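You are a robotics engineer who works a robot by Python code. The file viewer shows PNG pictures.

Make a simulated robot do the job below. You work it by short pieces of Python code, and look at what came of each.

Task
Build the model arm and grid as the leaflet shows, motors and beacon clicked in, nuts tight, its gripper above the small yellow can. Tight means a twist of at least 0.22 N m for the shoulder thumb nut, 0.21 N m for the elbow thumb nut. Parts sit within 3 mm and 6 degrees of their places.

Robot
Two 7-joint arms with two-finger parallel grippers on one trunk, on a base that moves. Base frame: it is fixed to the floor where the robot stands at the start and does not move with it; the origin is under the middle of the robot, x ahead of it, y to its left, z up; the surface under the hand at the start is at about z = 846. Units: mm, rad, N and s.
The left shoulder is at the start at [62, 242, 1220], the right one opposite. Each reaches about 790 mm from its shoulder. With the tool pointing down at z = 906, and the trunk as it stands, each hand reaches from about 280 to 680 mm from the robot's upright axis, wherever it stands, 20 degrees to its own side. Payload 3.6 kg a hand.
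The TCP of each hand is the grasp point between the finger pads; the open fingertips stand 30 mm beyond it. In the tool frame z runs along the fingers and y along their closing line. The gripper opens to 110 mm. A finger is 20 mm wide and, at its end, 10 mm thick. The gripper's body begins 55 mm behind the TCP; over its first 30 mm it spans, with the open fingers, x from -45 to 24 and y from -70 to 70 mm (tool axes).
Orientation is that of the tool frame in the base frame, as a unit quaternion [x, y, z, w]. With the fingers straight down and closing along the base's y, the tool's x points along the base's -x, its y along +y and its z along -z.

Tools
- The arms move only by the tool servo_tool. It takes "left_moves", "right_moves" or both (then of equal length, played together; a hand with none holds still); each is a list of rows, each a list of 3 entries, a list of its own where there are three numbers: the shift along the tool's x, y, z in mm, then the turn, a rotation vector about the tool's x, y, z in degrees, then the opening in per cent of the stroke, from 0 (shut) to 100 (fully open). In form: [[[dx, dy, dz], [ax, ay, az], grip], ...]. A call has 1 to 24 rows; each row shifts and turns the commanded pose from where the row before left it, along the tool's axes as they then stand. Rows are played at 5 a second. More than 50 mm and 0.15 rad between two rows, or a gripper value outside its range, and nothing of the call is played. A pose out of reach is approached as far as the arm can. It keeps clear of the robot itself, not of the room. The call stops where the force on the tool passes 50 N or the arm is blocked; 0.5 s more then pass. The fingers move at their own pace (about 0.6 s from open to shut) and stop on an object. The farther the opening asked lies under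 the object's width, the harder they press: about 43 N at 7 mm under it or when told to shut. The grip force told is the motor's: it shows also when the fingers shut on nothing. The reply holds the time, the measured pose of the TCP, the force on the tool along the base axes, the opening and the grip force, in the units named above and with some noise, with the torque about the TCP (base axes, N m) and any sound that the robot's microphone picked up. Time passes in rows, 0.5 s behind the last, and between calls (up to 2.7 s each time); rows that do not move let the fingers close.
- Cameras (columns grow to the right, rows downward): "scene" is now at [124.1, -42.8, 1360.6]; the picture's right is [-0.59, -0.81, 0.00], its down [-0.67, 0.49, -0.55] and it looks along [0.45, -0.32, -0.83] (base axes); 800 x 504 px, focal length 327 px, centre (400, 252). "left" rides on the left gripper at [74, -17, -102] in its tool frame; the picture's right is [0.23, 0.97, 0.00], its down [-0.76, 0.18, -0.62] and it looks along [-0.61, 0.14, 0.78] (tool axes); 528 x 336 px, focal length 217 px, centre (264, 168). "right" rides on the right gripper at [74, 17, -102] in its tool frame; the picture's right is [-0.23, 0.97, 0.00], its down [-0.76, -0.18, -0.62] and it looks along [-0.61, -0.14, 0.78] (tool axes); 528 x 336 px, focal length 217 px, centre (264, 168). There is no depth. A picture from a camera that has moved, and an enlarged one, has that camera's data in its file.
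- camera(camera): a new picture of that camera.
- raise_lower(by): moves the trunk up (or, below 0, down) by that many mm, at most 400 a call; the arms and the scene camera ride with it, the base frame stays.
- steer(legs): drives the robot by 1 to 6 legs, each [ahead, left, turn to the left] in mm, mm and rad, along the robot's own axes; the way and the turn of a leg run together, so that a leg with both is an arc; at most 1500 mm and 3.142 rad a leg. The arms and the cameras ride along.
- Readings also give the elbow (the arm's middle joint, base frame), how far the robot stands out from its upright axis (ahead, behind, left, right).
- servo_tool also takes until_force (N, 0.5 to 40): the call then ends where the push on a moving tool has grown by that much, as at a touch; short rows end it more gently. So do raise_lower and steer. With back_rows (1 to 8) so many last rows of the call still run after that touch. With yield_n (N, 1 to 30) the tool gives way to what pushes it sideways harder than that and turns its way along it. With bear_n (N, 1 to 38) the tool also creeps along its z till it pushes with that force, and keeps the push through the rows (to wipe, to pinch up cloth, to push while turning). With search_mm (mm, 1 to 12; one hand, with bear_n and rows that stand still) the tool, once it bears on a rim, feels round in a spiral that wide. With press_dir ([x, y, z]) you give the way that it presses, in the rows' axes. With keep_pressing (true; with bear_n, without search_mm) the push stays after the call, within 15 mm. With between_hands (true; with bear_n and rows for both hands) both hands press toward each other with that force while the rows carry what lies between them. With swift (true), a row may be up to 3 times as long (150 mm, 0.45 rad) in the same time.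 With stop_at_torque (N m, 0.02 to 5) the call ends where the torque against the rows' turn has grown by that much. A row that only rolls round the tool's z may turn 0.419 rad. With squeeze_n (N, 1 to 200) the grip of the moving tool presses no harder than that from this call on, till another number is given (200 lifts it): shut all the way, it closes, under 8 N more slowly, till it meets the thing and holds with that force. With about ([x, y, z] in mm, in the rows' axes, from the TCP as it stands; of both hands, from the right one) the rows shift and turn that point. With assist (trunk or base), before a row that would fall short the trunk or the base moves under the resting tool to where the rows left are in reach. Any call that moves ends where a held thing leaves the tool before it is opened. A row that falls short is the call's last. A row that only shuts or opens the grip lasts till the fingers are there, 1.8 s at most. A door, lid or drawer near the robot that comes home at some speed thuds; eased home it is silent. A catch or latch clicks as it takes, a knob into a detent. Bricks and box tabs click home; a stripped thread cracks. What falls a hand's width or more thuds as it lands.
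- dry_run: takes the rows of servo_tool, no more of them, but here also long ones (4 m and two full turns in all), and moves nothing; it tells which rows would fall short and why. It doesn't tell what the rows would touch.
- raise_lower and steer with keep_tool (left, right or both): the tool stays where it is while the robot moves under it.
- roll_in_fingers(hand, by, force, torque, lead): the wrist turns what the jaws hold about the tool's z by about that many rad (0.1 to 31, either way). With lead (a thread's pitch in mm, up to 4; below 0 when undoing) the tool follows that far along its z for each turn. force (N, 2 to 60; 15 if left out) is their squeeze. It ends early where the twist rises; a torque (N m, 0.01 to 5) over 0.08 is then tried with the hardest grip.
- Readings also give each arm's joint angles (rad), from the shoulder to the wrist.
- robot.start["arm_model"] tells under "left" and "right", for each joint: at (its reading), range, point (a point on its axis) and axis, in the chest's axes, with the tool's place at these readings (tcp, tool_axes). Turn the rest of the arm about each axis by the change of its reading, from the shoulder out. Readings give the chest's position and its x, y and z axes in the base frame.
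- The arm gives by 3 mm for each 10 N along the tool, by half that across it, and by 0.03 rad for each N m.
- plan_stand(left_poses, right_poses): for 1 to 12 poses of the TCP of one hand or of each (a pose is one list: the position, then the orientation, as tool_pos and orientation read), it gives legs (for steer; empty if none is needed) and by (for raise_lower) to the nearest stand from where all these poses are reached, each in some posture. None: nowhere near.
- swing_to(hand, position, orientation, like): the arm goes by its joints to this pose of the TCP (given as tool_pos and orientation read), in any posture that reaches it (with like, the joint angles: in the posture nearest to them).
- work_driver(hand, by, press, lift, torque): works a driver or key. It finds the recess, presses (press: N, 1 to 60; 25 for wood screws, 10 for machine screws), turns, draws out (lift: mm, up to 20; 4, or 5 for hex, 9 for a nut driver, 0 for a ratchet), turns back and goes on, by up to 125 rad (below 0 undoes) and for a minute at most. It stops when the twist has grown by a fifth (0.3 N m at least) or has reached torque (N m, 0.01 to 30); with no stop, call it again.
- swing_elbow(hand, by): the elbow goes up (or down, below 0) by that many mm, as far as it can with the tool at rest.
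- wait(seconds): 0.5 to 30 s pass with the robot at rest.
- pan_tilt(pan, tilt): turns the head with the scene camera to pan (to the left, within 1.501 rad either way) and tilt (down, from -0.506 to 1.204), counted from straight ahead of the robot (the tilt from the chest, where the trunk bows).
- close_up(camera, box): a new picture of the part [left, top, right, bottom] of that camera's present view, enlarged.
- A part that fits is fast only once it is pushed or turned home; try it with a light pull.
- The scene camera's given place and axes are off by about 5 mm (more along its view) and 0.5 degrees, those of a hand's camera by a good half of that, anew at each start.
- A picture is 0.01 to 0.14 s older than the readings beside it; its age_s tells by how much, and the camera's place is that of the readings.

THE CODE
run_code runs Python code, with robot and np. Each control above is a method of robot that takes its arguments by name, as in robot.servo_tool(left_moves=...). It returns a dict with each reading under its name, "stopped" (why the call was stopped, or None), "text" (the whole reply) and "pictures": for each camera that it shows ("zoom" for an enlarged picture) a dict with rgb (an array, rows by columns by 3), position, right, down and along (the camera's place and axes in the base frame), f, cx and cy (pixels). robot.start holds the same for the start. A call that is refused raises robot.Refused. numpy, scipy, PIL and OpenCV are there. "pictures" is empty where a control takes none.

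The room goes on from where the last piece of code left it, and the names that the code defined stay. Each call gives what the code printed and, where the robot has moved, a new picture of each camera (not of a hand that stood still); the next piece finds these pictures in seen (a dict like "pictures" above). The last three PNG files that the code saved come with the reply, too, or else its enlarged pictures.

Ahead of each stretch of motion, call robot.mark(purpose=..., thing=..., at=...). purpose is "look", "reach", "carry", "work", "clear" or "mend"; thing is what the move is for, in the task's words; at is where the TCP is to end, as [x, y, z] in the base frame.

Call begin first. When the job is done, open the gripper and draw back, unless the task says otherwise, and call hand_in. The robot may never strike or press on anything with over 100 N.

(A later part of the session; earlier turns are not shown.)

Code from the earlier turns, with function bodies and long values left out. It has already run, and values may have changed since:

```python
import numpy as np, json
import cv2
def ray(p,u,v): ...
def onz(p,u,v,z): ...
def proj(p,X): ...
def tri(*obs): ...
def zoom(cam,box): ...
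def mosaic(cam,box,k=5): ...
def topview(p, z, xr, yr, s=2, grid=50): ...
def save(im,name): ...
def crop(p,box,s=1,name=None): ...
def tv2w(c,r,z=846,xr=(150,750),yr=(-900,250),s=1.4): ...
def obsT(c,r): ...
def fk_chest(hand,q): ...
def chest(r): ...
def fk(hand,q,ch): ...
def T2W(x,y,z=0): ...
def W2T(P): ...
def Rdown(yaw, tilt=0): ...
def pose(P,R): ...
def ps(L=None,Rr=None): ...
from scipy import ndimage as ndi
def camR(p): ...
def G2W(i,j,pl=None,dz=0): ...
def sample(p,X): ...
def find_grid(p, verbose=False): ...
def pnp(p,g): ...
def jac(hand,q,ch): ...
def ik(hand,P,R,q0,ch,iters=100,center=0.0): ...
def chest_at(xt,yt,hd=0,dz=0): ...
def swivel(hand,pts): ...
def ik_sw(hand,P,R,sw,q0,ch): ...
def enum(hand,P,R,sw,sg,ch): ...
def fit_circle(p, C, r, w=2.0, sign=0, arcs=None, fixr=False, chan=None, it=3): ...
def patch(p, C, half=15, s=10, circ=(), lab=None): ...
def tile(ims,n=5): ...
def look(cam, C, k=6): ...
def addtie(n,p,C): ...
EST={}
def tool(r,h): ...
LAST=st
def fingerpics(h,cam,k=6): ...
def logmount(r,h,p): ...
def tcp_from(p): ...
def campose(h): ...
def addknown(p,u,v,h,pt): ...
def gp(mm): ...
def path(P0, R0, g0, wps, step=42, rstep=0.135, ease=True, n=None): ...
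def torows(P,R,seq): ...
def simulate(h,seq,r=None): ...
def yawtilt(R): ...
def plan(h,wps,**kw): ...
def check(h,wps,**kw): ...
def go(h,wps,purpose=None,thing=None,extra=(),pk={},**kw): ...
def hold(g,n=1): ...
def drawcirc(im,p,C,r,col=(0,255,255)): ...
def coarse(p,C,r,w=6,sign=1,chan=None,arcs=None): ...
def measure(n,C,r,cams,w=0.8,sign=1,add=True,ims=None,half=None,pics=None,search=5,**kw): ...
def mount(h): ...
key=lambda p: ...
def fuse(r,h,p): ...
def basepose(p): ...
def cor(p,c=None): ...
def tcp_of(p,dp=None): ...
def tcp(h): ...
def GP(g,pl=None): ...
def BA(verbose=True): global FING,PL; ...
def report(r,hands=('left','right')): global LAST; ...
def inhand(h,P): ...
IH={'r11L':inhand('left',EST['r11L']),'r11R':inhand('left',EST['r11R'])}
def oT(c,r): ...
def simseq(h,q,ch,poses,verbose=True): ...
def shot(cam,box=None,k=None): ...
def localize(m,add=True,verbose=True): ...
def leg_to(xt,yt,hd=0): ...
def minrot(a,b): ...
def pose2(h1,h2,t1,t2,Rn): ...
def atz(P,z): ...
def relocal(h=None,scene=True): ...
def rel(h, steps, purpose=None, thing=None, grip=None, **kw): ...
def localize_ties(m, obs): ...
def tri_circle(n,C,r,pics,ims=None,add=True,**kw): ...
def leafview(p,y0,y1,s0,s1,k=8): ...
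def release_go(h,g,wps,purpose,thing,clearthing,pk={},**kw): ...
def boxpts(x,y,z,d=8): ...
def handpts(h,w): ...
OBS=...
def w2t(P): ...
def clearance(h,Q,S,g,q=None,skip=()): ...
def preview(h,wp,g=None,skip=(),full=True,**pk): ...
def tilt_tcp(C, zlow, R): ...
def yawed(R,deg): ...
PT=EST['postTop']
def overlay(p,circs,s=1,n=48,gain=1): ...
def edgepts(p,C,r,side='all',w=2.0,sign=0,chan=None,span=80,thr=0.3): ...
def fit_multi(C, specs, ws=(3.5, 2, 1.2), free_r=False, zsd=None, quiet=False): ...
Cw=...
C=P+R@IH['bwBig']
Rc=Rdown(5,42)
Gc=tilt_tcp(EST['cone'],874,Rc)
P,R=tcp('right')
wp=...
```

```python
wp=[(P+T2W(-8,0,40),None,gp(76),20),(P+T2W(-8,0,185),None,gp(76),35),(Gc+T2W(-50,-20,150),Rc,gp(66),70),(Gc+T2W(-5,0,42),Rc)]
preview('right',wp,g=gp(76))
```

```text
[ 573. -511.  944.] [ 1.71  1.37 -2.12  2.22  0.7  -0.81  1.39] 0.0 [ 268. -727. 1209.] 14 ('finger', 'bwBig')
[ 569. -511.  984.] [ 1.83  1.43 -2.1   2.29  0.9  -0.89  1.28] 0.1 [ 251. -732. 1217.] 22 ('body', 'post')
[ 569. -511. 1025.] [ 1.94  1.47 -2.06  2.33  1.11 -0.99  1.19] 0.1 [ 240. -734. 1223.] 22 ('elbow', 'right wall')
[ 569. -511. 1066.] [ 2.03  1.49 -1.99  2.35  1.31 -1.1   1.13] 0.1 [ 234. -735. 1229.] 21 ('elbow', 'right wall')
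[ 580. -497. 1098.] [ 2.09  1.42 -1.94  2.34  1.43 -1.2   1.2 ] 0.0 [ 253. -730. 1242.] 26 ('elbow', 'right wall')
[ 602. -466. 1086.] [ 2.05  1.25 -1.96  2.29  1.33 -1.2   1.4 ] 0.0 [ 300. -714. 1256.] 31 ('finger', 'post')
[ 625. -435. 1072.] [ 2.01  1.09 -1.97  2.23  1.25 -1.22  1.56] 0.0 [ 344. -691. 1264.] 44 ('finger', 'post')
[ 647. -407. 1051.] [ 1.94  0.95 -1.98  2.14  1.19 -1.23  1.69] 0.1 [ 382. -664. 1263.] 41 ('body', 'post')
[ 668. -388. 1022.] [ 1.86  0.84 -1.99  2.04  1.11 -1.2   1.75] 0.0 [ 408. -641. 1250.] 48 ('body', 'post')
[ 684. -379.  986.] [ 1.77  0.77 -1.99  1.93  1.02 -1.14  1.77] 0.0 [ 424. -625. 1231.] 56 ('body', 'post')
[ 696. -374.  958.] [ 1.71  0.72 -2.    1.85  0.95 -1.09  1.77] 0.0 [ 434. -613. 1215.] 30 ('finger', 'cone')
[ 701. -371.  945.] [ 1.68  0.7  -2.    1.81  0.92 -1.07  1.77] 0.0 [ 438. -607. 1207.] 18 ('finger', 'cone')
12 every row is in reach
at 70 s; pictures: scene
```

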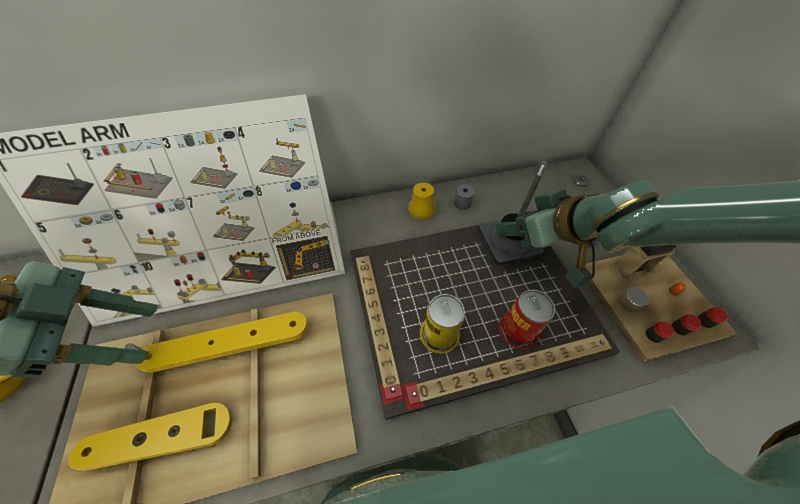

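```python
r=release_go('right',gp(76),wp,'reach','yellow cone','big black washer')
relocal();ims=[]
o=measure('cone',EST['cone'],5.5,['right','scene'],add=False,ims=ims,search=3);print(W2T(EST['cone']))
psn=look('scene',atz(PT,900),6);Cw=fit_multi(atz(PT,904),[(psn,-0.3,27.7,'far',1),(psn,-11.7,27.7,'near',1)],ws=(2,1.2,1),zsd=1)
save(tile(ims,3),'t.png');save(psn,'t2.png')
```

```text
right T [ 699.26 -372.18  942.18] read-fk [ 0.89 -0.78 -0.43] ytr (5.08, 41.77, -0.03) F [-1.0, -1.4, -0.5] M [0.02, 0.01, 0.03] w 66.2 0.0
   q [ 1.66  0.71 -1.97  1.82  0.93 -1.09  1.76] elbow [ 435. -610. 1202.] sw 75
t 73.1 out [609.0, 313.0, 611.0, 499.0] chest z 1221.4
   off aim [-2.16 -0.93 -2.81] [-0.01  0.23  0.08]
scene 69 pts; dp [ 0.42 -0.33  0.12] [-0.03 -0.03  0.  ] rms 0.23
cone right [ 718.69 -370.04  899.45] r 5.54 e 0.0
cone scene [ 715.35 -368.23  899.45] r 5.66 e 0.17
[ 719.02 -370.15  899.45]
fit [ 590.64 -511.07  900.16] dr 0.0 [(45, 43), (53, 48)]
at 73 s; pictures: scene, right, t.png, t2.png
```

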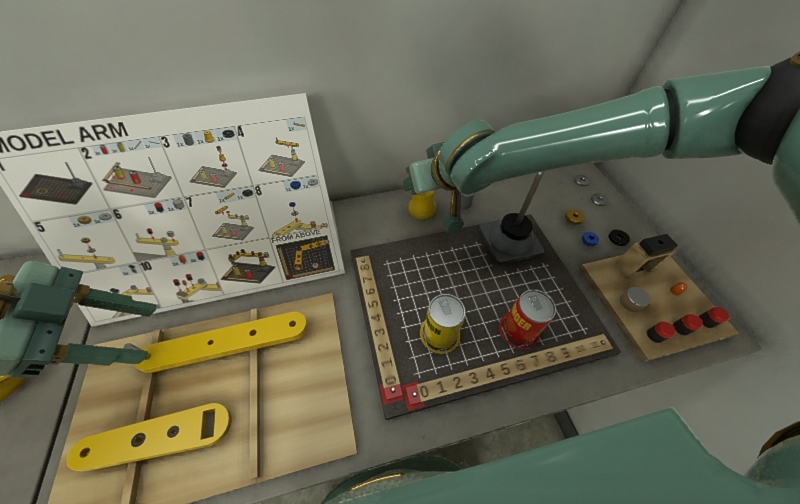

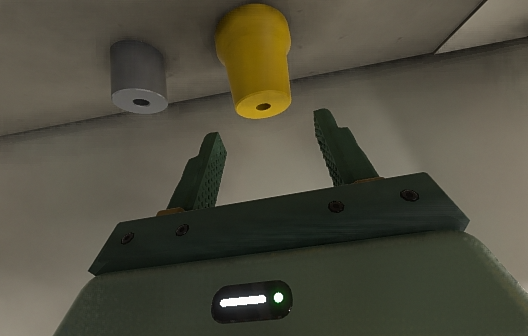

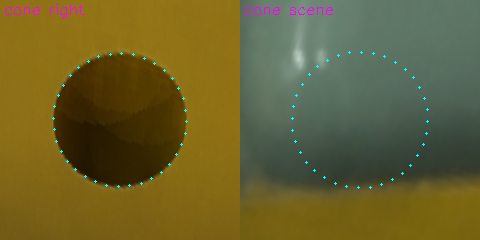

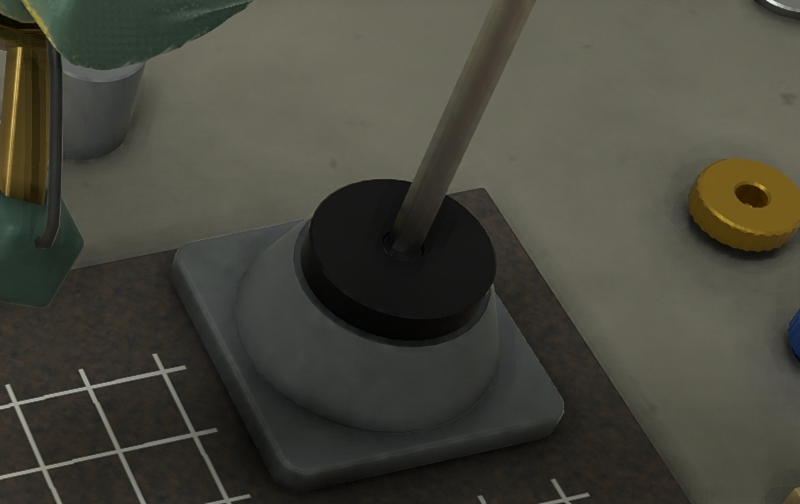

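```python
Gc=tilt_tcp(o[0][1],874,Rc)
r=go('right',[(Gc,Rc)],'reach','yellow cone',extra=hold(gp(66))+hold(0),pk=dict(step=22))
P,R=tcp('right');ims=[]
o=measure('cone',EST['cone'],5.5,['right'],add=False,ims=ims,search=5)
IH['cone']=inhand('right',EST['cone']);print(IH['cone'],inhand('right',o[0][1]));AX=R.T@np.array([0,0,1.])
save(cv2.resize(look('right',EST['cone']-[0,0,20],1.8)['rgb'],None,fx=2,fy=2),'t.png')
```

```text
right_mean force : [0.03, -0.39, 0.46]
right T [ 708.32 -371.54  904.23] read-fk [-0.82 -0.53 -0.17] ytr (5.12, 42.22, -0.26) F [1.3, -0.3, 0.9] M [0.01, 0.04, 0.02] w 43.0 42.9
   q [ 1.56  0.66 -1.98  1.71  0.81 -1.02  1.78] elbow [ 442. -600. 1179.] sw 74
t 74.8 out [617.0, 313.0, 611.0, 488.0] chest z 1223.8
   off aim [ 2.23 -0.4   1.24] [-0.28 -0.2   0.12]
cone right [ 725.42 -370.62  899.45] r 5.73 e 0.03
[-4.77  0.45 10.78] [-9.46 -0.59 15.04]
at 75 s; pictures: scene, right, t.png
```

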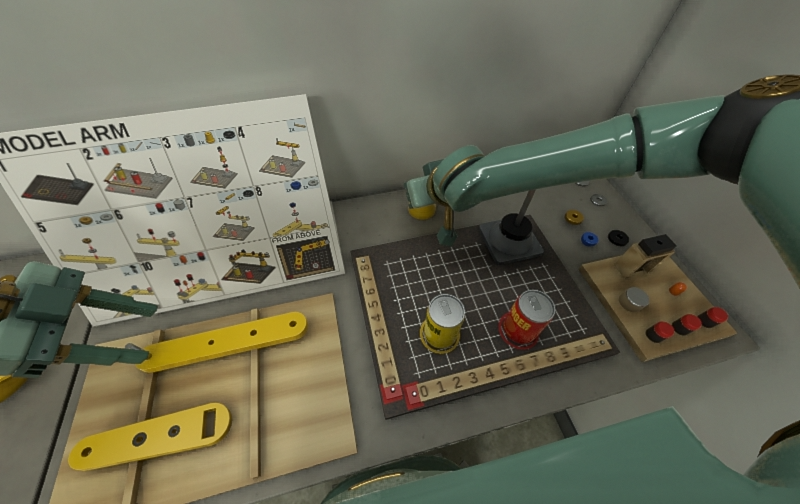

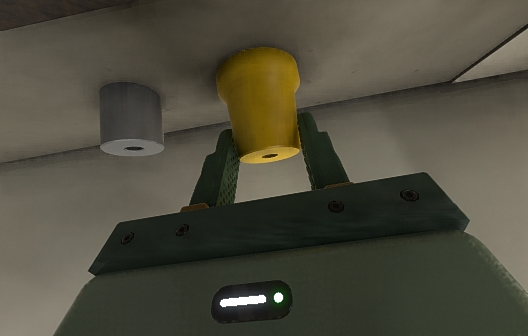

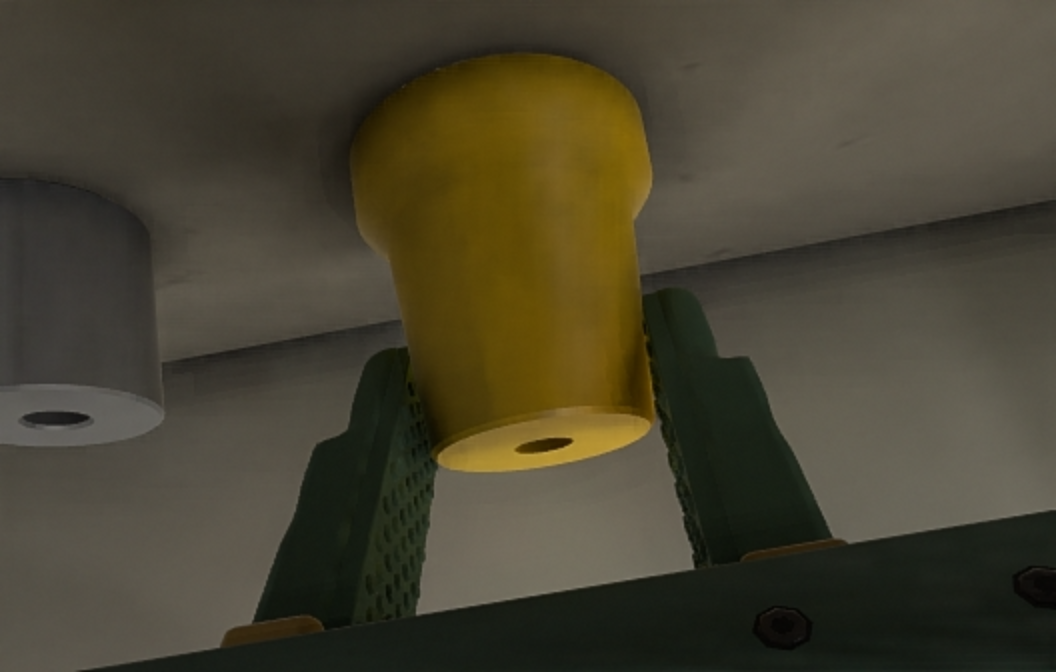

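```python
IH['cone']=inhand('right',EST['cone']+T2W(1.0,-0.4,1.0))
Rt=yawed(R,7);Pt=atz(PT,1043+60+6)-Rt@IH['cone']
wp=[(P+T2W(0,0,150),None,None,90),(Pt+T2W(28,30,22),Rt,None,28),(Pt,Rt)]
preview('right',wp,skip=('cone',))
```

```text
[ 708. -372.  926.] [ 1.61  0.68 -1.97  1.75  0.88 -1.05  1.76] 0.0 [ 440. -603. 1191.] 46 ('forearm', 'post')
[ 708. -372.  967.] [ 1.7   0.71 -1.96  1.81  0.99 -1.1   1.72] 0.0 [ 437. -609. 1215.] 61 ('finger', 'back wall')
[ 706. -374. 1007.] [ 1.8   0.74 -1.95  1.86  1.1  -1.14  1.69] 0.0 [ 432. -616. 1238.] 63 ('finger', 'back wall')
[ 696. -385. 1044.] [ 1.88  0.8  -1.94  1.94  1.2  -1.19  1.65] 0.0 [ 417. -631. 1258.] 74 ('finger', 'back wall')
[ 678. -404. 1074.] [ 1.96  0.9  -1.94  2.02  1.28 -1.19  1.56] 0.0 [ 392. -654. 1270.] 73 ('body', 'post')
[ 655. -429. 1096.] [ 2.03  1.03 -1.93  2.11  1.36 -1.2   1.46] 0.0 [ 360. -680. 1275.] 76 ('elbow', 'right wall')
[ 630. -455. 1115.] [ 2.1   1.16 -1.93  2.19  1.44 -1.21  1.33] 0.1 [ 323. -702. 1272.] 54 ('elbow', 'right wall')
[ 605. -482. 1129.] [ 2.16  1.31 -1.92  2.25  1.54 -1.23  1.19] 0.1 [ 283. -720. 1262.] 36 ('elbow', 'right wall')
[ 586. -503. 1119.] [ 2.16  1.42 -1.93  2.3   1.53 -1.23  1.13] 0.0 [ 254. -731. 1247.] 25 ('elbow', 'right wall')
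[ 577. -512. 1113.] [ 2.15  1.47 -1.93  2.32  1.52 -1.22  1.09] 0.0 [ 240. -734. 1239.] 22 ('elbow', 'right wall')
10 every row is in reach
at 75 s; pictures: scene
```

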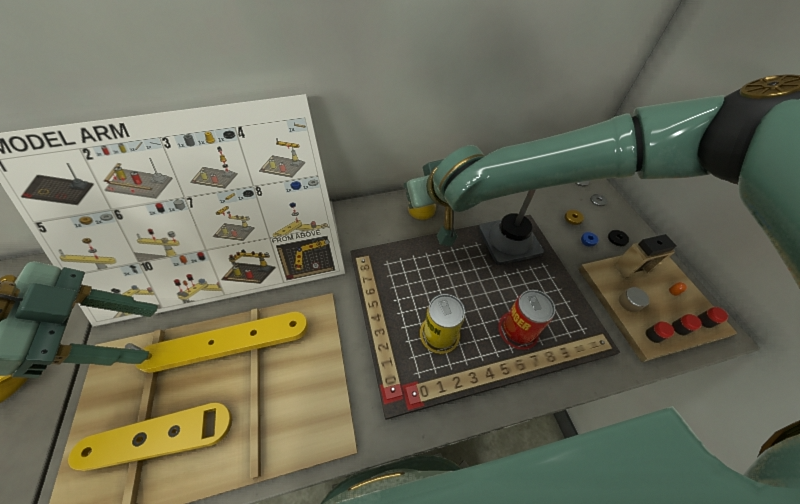

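```python
r=go('right',wp,'carry','yellow cone')
relocal();P,R=tcp('right');C=P+R@IH['cone'];print('predicted',W2T(C),'post',W2T(PT))
ph,psn=look('right',C-[0,0,40],1.7),look('scene',C-[0,0,35],5)
cs=[(C,20),(C,5.5),(C-[0,0,60],28),(C-[0,0,48],28),(atz(PT,1022),5,(255,0,0))]
save(overlay(ph,cs,2.5,gain=1.5),'t3.png');save(overlay(psn,cs,1.8,gain=1.5),'t2.png')
```

```text
right T [ 577.41 -509.72 1113.54] read-fk [-0.11 -0.62 -0.21] ytr (12.02, 42.28, 0.18) F [1.0, -0.6, -3.2] M [-0.01, 0.05, 0.0] w 43.0 42.7
   q [ 2.1   1.47 -1.87  2.32  1.53 -1.23  1.1 ] elbow [ 243. -736. 1234.] sw 91
t 77.2 out [490.0, 313.0, 611.0, 617.0] chest z 1223.1
   off aim [0.28 1.99 0.76] [ 0.45 -0.04 -0.1 ]
scene 70 pts; dp [ 0.36 -0.36  0.12] [-0.03 -0.02  0.01] rms 0.23
predicted [ 588.9  -507.31 1109.78] post [ 588.61 -509.3  1042.96]
at 77 s; pictures: scene, right, t3.png, t2.png
```

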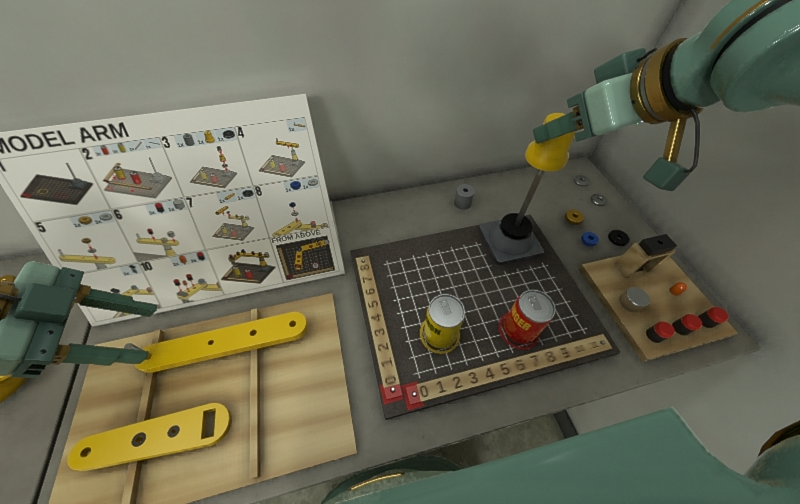

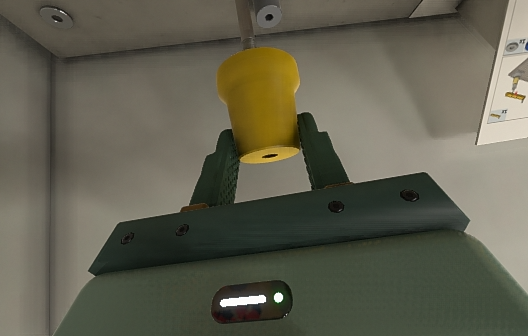

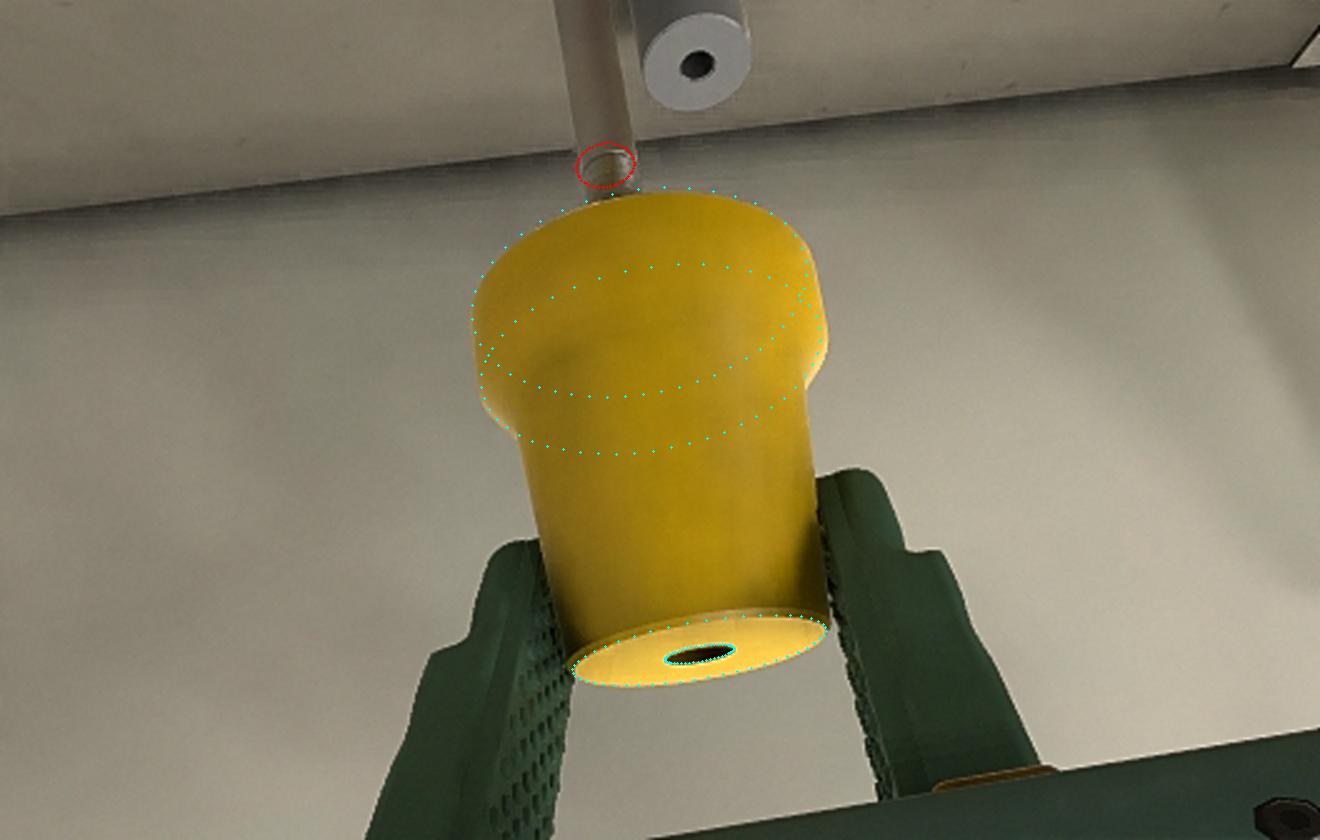

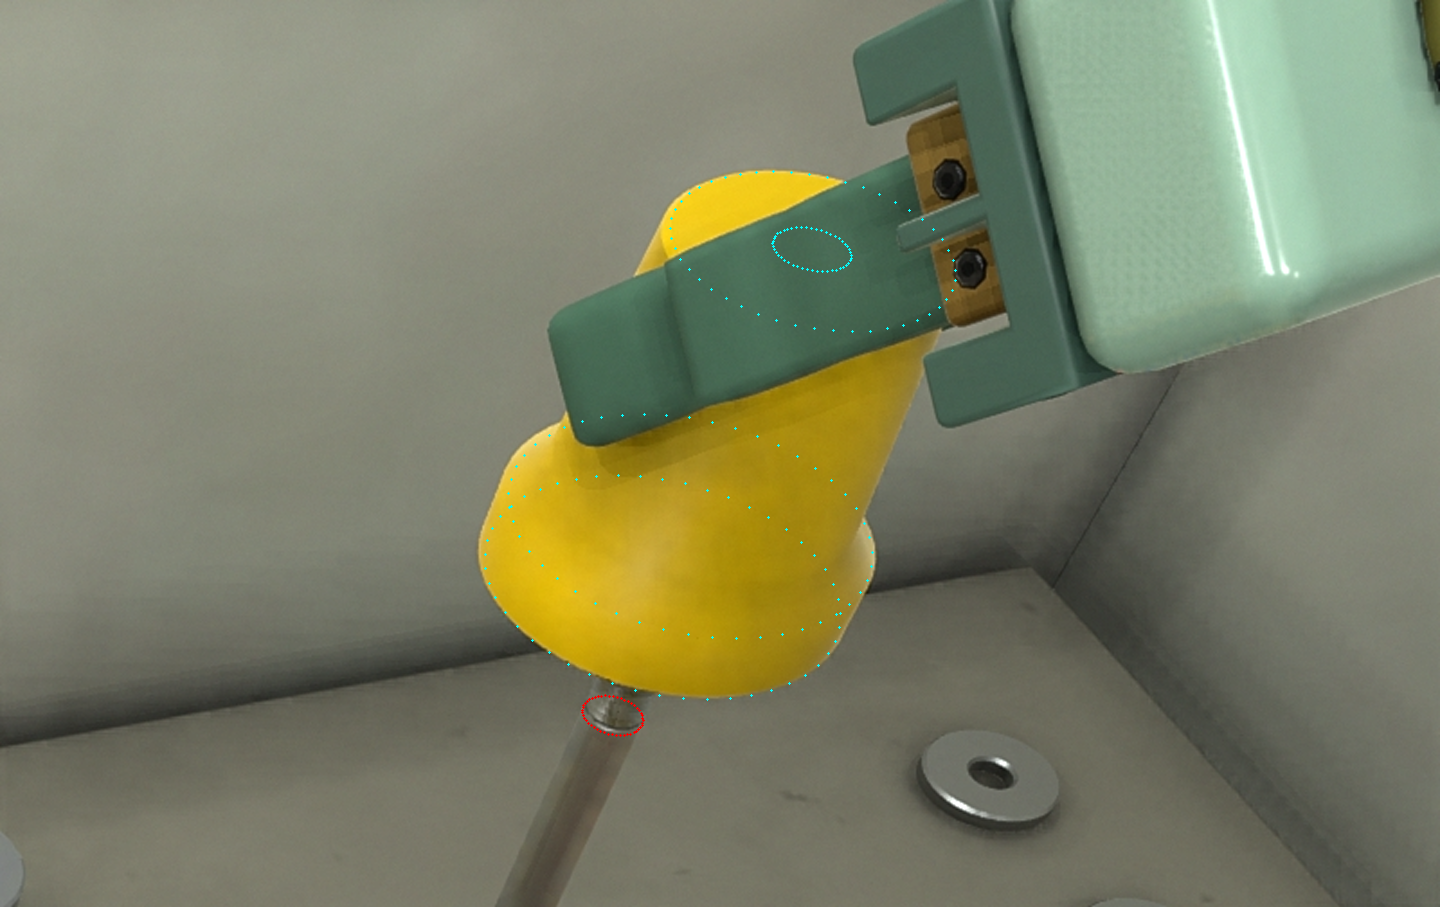

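```python
Y=[1,1,-2]
Cb=fit_multi(C-[0,0,59],[(ph,0,28.4,'near',-1,Y),(psn,0,28.4,'near',-1,Y)],ws=(2,1.2,1),free_r=True)
Ct=fit_multi(C,[(ph,0,5.5,'all',1),(ph,-0.3,20.2,'far',-1,Y),(psn,-0.3,20.2,'far',-1,Y)],ws=(2,1.2,1))
print(W2T(Cb-PT),W2T(Ct-PT))
def shank(p,z0,z1,r=5,C=None):
    # sideways offset of an upright rod from C, as seen by p
    C=PT if C is None else C;d=(C-p['position'])*[1,1,0];d/=np.linalg.norm(d);n=np.array([-d[1],d[0],0])
    s=np.arange(-r-2.5,r+2.5,0.05);Z=np.linspace(z0,z1,25)
    X=atz(C,0)+s[None,:,None]*n+Z[:,None,None]*np.array([0,0,1.])
    g=np.linalg.norm(ndi.gaussian_filter1d(sample(p,X).astype(float).mean(0),3,axis=0,order=1,mode='nearest'),axis=1)
    a=s[s<-r+1.5][g[s<-r+1.5].argmax()];b=s[s>r-1.5][g[s>r-1.5].argmax()]
    print('shank',p['cam'],'offset',round((a+b)/2,2),'along',W2T(n)[:2],'dia',round(b-a,2));return (a+b)/2*n
shank(ph,985,1015);shank(psn,985,1015)
```

```text
fit [ 589.13 -506.9  1050.98] dr 0.43 [(54, 53), (54, 54)]
fit [ 589.15 -507.19 1109.96] dr 0.0 [(89, 88), (54, 54), (32, 31)]
[0.52 2.4  8.02] [ 0.53  2.12 67.  ]
shank right offset 0.57 along [-0.09  1.  ] dia 9.85
shank scene offset 0.05 along [0.68 0.73] dia 9.8
at 77 s; pictures: none, as the robot has not moved
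```

```python
IH['cone']=inhand('right',Ct)
r=rel('right',[(-0.8,-1.9,-2),(0,0,-3),(0,0,-3),(0,0,-4),(0,0,-6)]+[(0,0,-13.5)]*9+[(0,0,-4),(0,0,-2.5),(0,0,-2),(0,0,-1.5)],'carry','yellow cone',until_force=8)
P,R=tcp('right');C=P+R@IH['cone'];print(W2T(C))
save(look('scene',C+[0,0,-10],3),'t2.png')
```

```text
STOPPED: stopped in row 18 (right hand): the force on the tool changed by as much as was asked; the commanded pose now lies on the row's line, as far along as the tool got
   stopped in row 18 (right hand) : the force on the tool changed by as much as was asked; the commanded pose now lies on the row's line, as far along as the tool got
right T [ 576.72 -511.73  967.44] read-fk [ 0.81 -0.56 -2.17] ytr (12.18, 42.25, -0.16) F [1.0, 1.5, -2.1] M [0.02, 0.0, 0.0] w 43.0 43.2
   q [ 1.73  1.4  -2.05  2.24  0.83 -0.85  1.3 ] elbow [ 262. -731. 1213.] sw 76
t 84.6 out [489.0, 313.0, 611.0, 614.0] chest z 1226.3
   moved [  -0.69   -2.   -146.09]
[ 588.45 -509.18  963.86]
at 85 s; pictures: scene, right, t2.png
```

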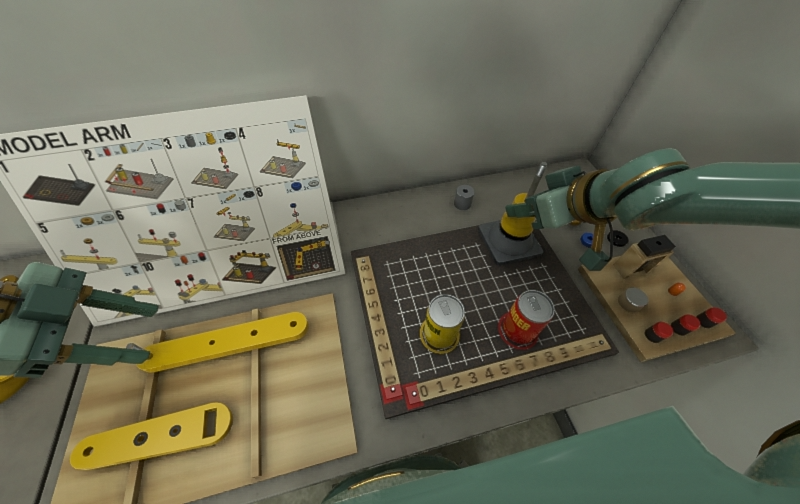

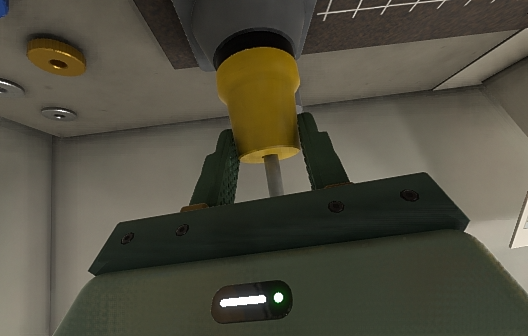

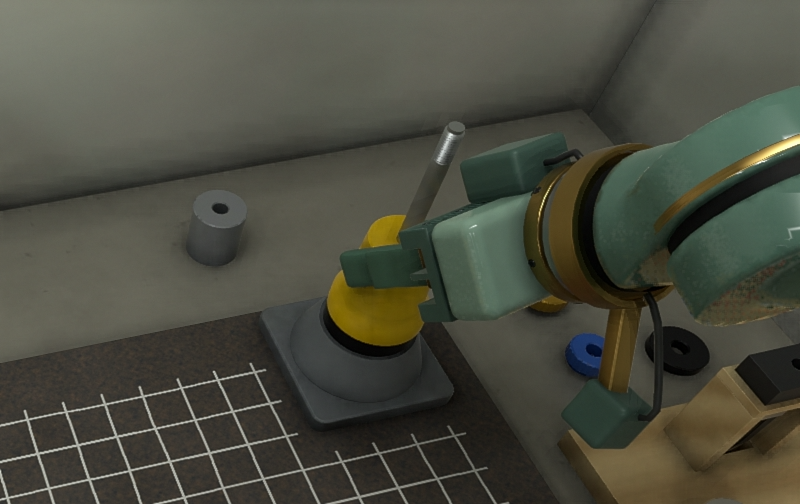

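```python
OBS['cone']=(588.6,-509.3,21,963.7);OBS['coneF']=(588.6,-509.3,29,918)
Rs=Rdown(0);Gs=atz(EST['spacer'],891)
P,R=tcp('right')
wp=[(P+T2W(-4,0,40),None,gp(66),20),(P+T2W(0,0,150),Rdown(8,30),gp(62),45),(Gs+T2W(-10,0,200),Rdown(0,4),gp(56),60),(Gs+T2W(0,0,50),Rs)]
preview('right',wp,g=gp(66));print(clearance('right',Gs,Rs,gp(56),ik('right',Gs,Rs,[1.7,0.5,-1.9,0.8,2.3,-1.5,0.9],chest(LAST))[0],skip=('spacer',)))
```

```text
[ 575. -512.  990.] [ 1.78  1.43 -2.04  2.28  0.93 -0.9   1.25] 0.0 [ 253. -731. 1218.] 12 ('finger', 'cone')
[ 574. -512. 1030.] [ 1.9   1.44 -1.99  2.31  1.21 -1.05  1.18] 0.0 [ 248. -732. 1227.] 24 ('elbow', 'right wall')
[ 575. -512. 1070.] [ 2.02  1.41 -1.92  2.28  1.51 -1.25  1.16] 0.0 [ 257. -730. 1240.] 26 ('elbow', 'right wall')
[ 588. -507. 1105.] [ 2.11  1.3  -1.88  2.18  1.77 -1.43  1.2 ] 0.0 [ 286. -719. 1261.] 37 ('elbow', 'right wall')
[ 615. -497. 1110.] [ 2.11  1.14 -1.89  2.    1.94 -1.51  1.21] 0.1 [ 327. -698. 1281.] 47 ('finger', 'post')
[ 650. -484. 1102.] [ 2.08  0.96 -1.91  1.76  2.08 -1.56  1.19] 0.1 [ 372. -665. 1294.] 63 ('finger', 'post')
[ 681. -472. 1090.] [ 2.04  0.79 -1.93  1.51  2.23 -1.63  1.14] 0.1 [ 410. -628. 1297.] 79 ('body', 'back wall')
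[ 702. -464. 1065.] [ 1.96  0.67 -1.94  1.31  2.3  -1.66  1.09] 0.1 [ 436. -598. 1285.] 47 ('wristjoint', 'back wall')
[ 711. -462. 1026.] [ 1.87  0.63 -1.94  1.24  2.26 -1.61  1.04] 0.0 [ 447. -588. 1264.] 35 ('wristjoint', 'back wall')
[ 713. -462.  985.] [ 1.79  0.6  -1.94  1.18  2.22 -1.55  0.99] 0.0 [ 454. -580. 1242.] 29 ('wristjoint', 'back wall')
[ 715. -462.  955.] [ 1.72  0.57 -1.94  1.12  2.19 -1.5   0.95] 0.0 [ 459. -573. 1225.] 24 ('wristjoint', 'back wall')
[ 716. -462.  941.] [ 1.69  0.56 -1.94  1.09  2.18 -1.49  0.93] 0.0 [ 461. -568. 1216.] 22 ('wristjoint', 'back wall')
12 every row is in reach
(np.float64(21.658298910963595), 'wristjoint', 'back wall')
at 85 s; pictures: scene
```

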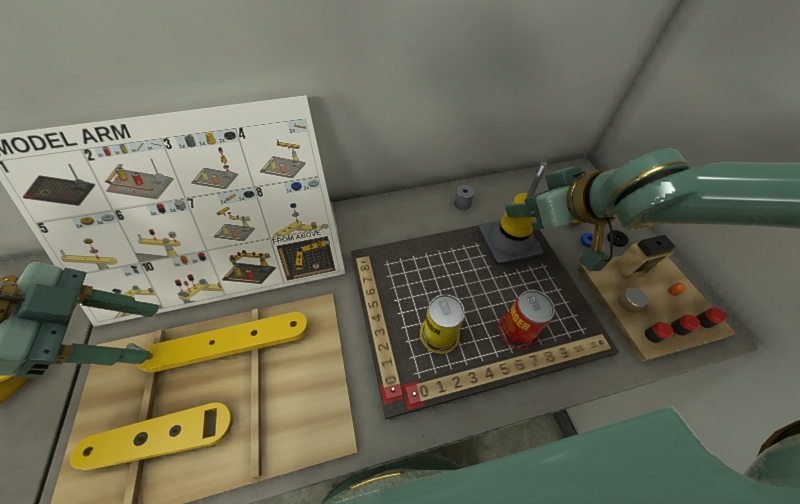

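```python
r=release_go('right',gp(66),wp,'reach','grey spacer','yellow cone')
ims=[];o=measure('spacer',atz(EST['spacer'],879.4),5.5,['right'],add=False,ims=ims,search=3);print(W2T(EST['spacer']))
o2=measure('spacer',atz(EST['spacer'],879.4),18.5,['right'],add=False,ims=ims,search=3,sign=0,w=1.5,pics=[look('right',EST['spacer'],3)])
save(tile(ims,3),'t.png')
```

```text
right T [ 716.92 -463.66  940.66] read-fk [ 0.55 -0.81 -0.92] ytr (-0.22, -0.22, 0.41) F [0.3, 0.3, -0.1] M [-0.02, 0.01, 0.01] w 55.9 0.1
   q [ 1.69  0.56 -1.93  1.08  2.19 -1.49  0.93] elbow [ 461. -570. 1216.] sw 72
t 87.9 out [656.0, 313.0, 611.0, 457.0] chest z 1226.1
   off aim [ 0.52 -1.58 -0.34] [ 0.44  0.16 -0.22]
spacer right [ 716.69 -461.76  879.4 ] r 5.58 e 0.01
[ 716.4  -462.08  878.56]
spacer right [ 716.47 -461.8   879.4 ] r 18.84 e 0.1
at 88 s; pictures: scene, right, t.png
```

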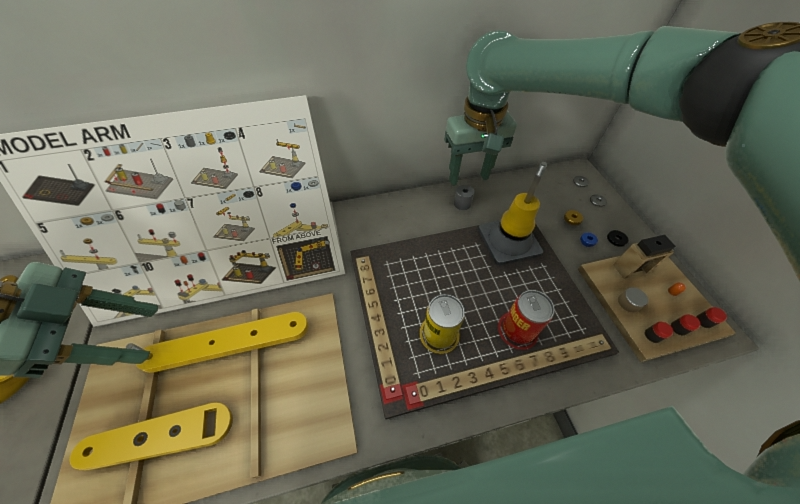

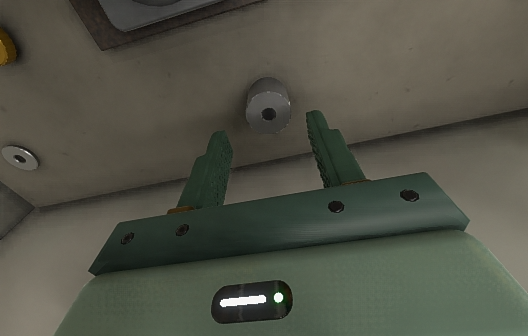

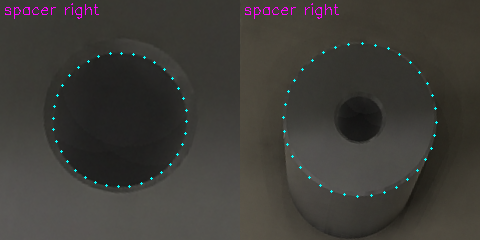

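```python
r=go('right',[(atz(o2[0][1],891),Rs)],'reach','grey spacer',extra=hold(gp(56))+hold(0),pk=dict(step=26))
P,R=tcp('right');ims=[]
o=measure('spacer',atz(EST['spacer'],879.4),18.8,['right'],add=False,ims=ims,search=3,sign=0,w=1.5,pics=[look('right',EST['spacer'],2.5)])
IH['spacer']=inhand('right',o[0][1]);print(IH['spacer']);save(tile(ims,3),'t.png')
Rt=yawed(R,-25);Pt=atz(PT,1043+40+6)-Rt@IH['spacer']
wp=[(P+T2W(0,0,200),None,None,70),(Pt+T2W(30,12,18),Rt,None,28),(Pt,Rt)]
preview('right',wp,skip=('spacer',))
```

```text
right_mean force : [0.18, 0.08, -0.18]
right T [ 714.72 -462.43  892.41] read-fk [ 0.35 -0.51 -0.56] ytr (0.03, 0.05, -0.25) F [0.0, 0.1, 0.6] M [-0.02, 0.01, -0.01] w 36.2 43.1
   q [ 1.59  0.53 -1.92  1.02  2.11 -1.41  0.88] elbow [ 463. -560. 1186.] sw 72
t 89.3 out [653.0, 313.0, 611.0, 448.0] chest z 1226.0
   off aim [-1.76 -0.63  1.41] [-0.26 -0.02  0.03]
spacer right [ 716.78 -462.64  879.4 ] r 18.79 e 0.07
[-2.05 -0.15 13.01]
[ 715. -462.  915.] [ 1.64  0.55 -1.92  1.06  2.13 -1.45  0.91] 0.0 [ 462. -566. 1200.] 24 ('wristjoint', 'back wall')
[ 715. -462.  957.] [ 1.72  0.57 -1.92  1.12  2.19 -1.53  0.96] 0.0 [ 459. -573. 1223.] 24 ('wristjoint', 'back wall')
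[ 715. -462.  999.] [ 1.8   0.59 -1.92  1.15  2.25 -1.62  1.01] 0.0 [ 455. -578. 1245.] 24 ('wristjoint', 'back wall')
[ 714. -463. 1041.] [ 1.88  0.6  -1.91  1.17  2.33 -1.71  1.04] 0.0 [ 452. -580. 1267.] 24 ('wristjoint', 'back wall')
[ 702. -467. 1080.] [ 1.97  0.64 -1.92  1.24  2.39 -1.79  1.11] 0.0 [ 441. -591. 1288.] 37 ('wristjoint', 'back wall')
[ 681. -474. 1100.] [ 2.05  0.7  -1.96  1.35  2.43 -1.8   1.28] 0.0 [ 425. -607. 1304.] 57 ('wristjoint', 'back wall')
[ 653. -484. 1110.] [ 2.13  0.79 -2.    1.49  2.44 -1.8   1.46] 0.0 [ 403. -629. 1315.] 62 ('finger', 'post')
[ 624. -494. 1116.] [ 2.2   0.87 -2.05  1.63  2.45 -1.8   1.63] 0.0 [ 380. -648. 1321.] 47 ('finger', 'post')
[ 599. -503. 1109.] [ 2.23  0.95 -2.07  1.75  2.42 -1.79  1.69] 0.0 [ 361. -666. 1317.] 36 ('finger', 'post')
[ 587. -508. 1102.] [ 2.24  1.   -2.08  1.8   2.4  -1.78  1.7 ] 0.0 [ 351. -674. 1312.] 29 ('finger', 'post')
10 every row is in reach
at 89 s; pictures: scene, right, t.png
```

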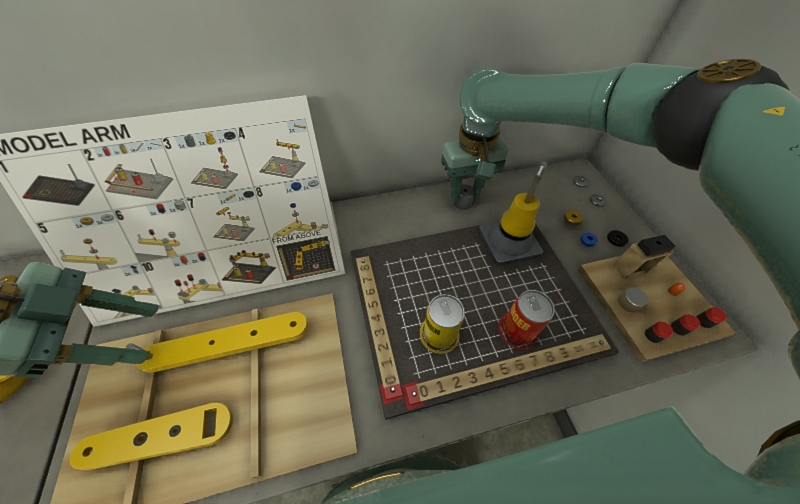

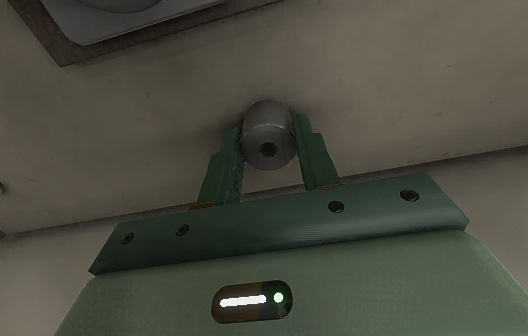

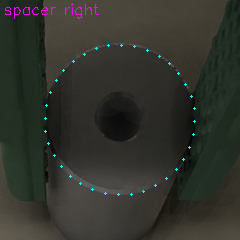

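```python
r=go('right',wp,'carry','grey spacer')
relocal();P,R=tcp('right');C=P+R@IH['spacer'];print('predicted',W2T(C),'post',W2T(PT))
ph,psn=look('right',C-[0,0,25],2.2),look('scene',C-[0,0,25],6)
Cs=fit_multi(C,[(ph,-0.3,18.8,'far',0),(ph,-39.5,18.8,'near',0),(psn,-39.5,18.8,'near',0),(psn,-0.3,18.8,'far',0)],ws=(2,1.2,1),zsd=1)
shank(ph,985,1015);shank(psn,985,1015);print(W2T(Cs-PT))
cs=[(Cs,18.8),(Cs,5.5),(Cs-[0,0,39.5],18.8),(atz(PT,1022),5,(255,0,0))]
save(overlay(ph,cs,2,gain=1.5),'t3.png');save(overlay(psn,cs,1.5,gain=1.5),'t2.png')
```

```text
right T [ 586.28 -506.72 1101.41] read-fk [ 0.18 -0.61 -1.33] ytr (-24.83, -0.24, -0.17) F [0.0, -0.2, -1.3] M [0.02, 0.02, -0.02] w 36.2 42.8
   q [ 2.25  0.99 -2.09  1.8   2.4  -1.77  1.7 ] elbow [ 353. -675. 1312.] sw 76
t 91.8 out [521.0, 313.0, 611.0, 564.0] chest z 1226.1
   off aim [-0.54  1.52 -0.6 ] [0.23 0.2  0.14]
scene 70 pts; dp [ 0.68 -0.33  0.05] [-0.03 -0.03  0.01] rms 0.24
predicted [ 588.02 -507.73 1088.39] post [ 588.61 -509.3  1042.96]
fit [ 587.37 -507.23 1090.19] dr -0.3 [(53, 46), (36, 31), (31, 29), (38, 38)]
shank right offset 0.15 along [0.6 0.8] dia 10.0
shank scene offset 0.07 along [0.68 0.73] dia 9.75
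[-1.24  2.07 47.23]
at 92 s; pictures: scene, right, t3.png, t2.png
```

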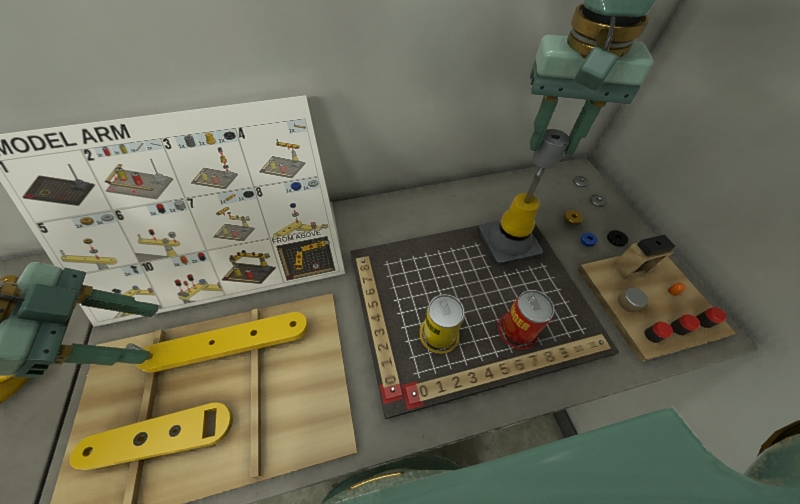

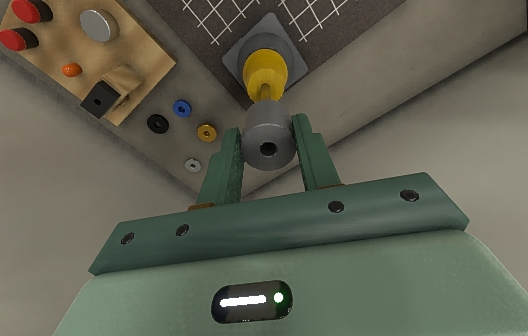

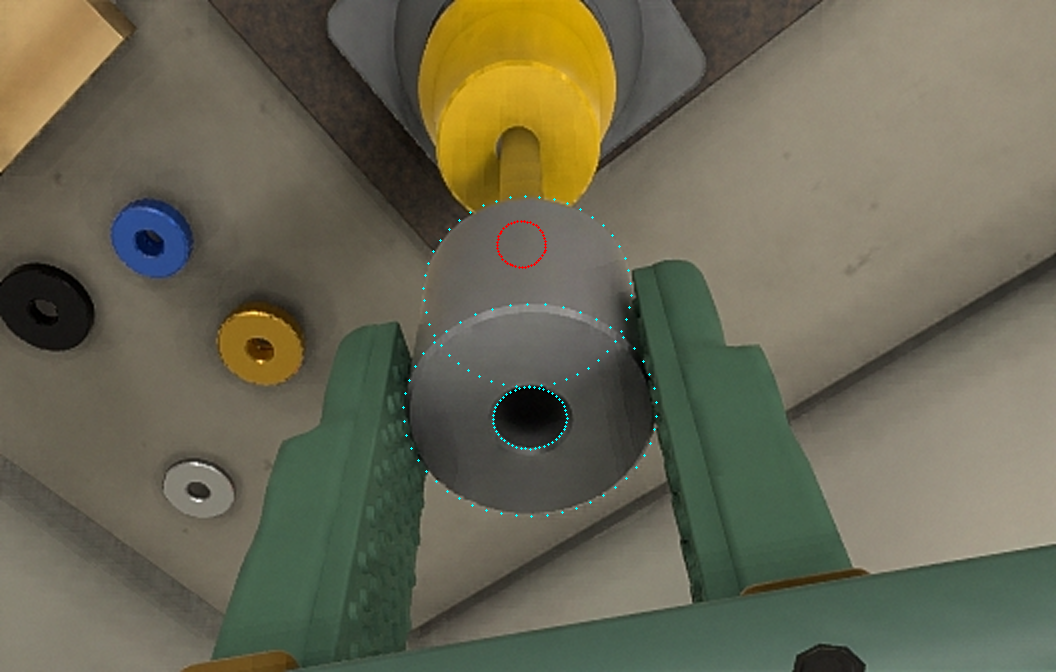

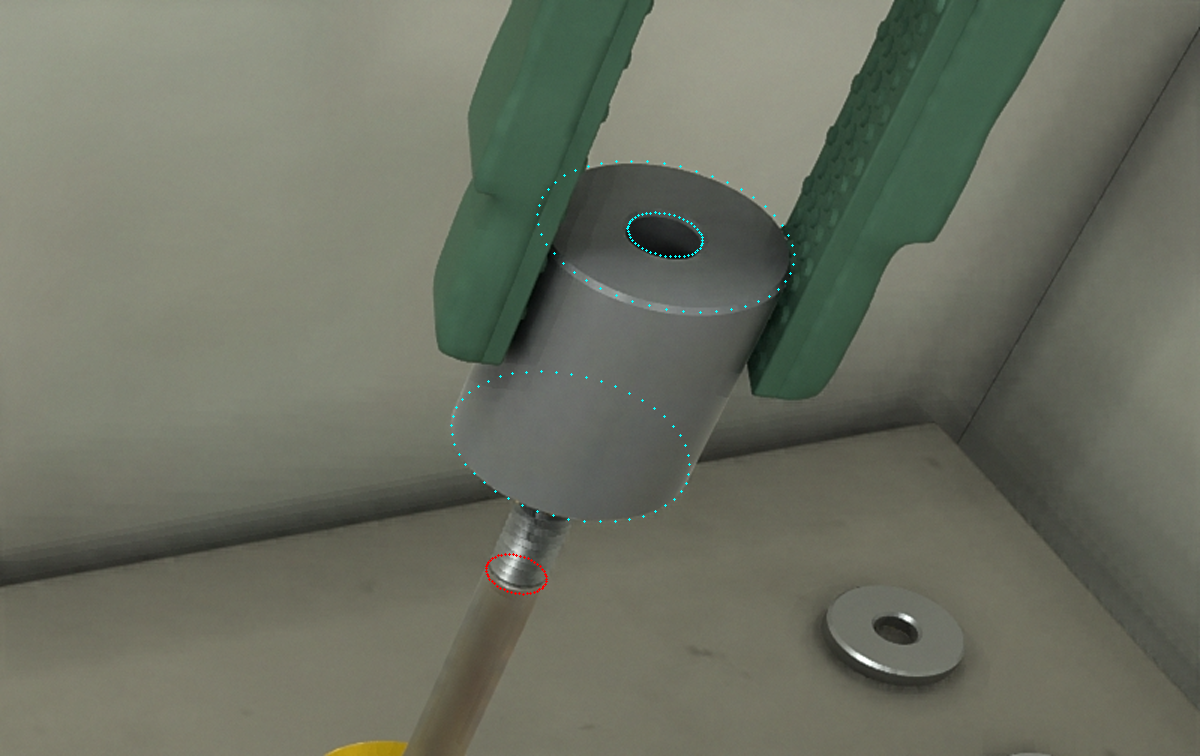

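```python
r=rel('right',[(0.9,-1.8,-2),(0,0,-3),(0,0,-3),(0,0,-4),(0,0,-6)]+[(0,0,-12.2)]*5+[(0,0,-4),(0,0,-2.5),(0,0,-2),(0,0,-1.5)],'carry','grey spacer',until_force=8)
P,R=tcp('right');C=P+R@IH['spacer'];print(W2T(C))
save(look('scene',C+[0,0,-20],4),'t2.png')
```

```text
STOPPED: stopped in row 5 (right hand): the force on the tool changed by as much as was asked; the commanded pose now lies on the row's line, as far along as the tool got
   stopped in row 5 (right hand) : the force on the tool changed by as much as was asked; the commanded pose now lies on the row's line, as far along as the tool got
right T [ 589.22 -509.64 1096.21] read-fk [ 1.28 -0.11 -0.15] ytr (-24.84, -0.06, -0.22) F [-0.3, -0.3, -1.0] M [0.02, -0.01, 0.01] w 36.2 43.0
   q [ 2.23  0.99 -2.09  1.79  2.38 -1.76  1.69] elbow [ 352. -675. 1310.] sw 76
t 93.3 out [524.0, 313.0, 611.0, 565.0] chest z 1226.0
   moved [ 2.93 -2.92 -5.2 ]
[ 590.99 -510.68 1083.19]
at 93 s; pictures: scene, right, t2.png
```

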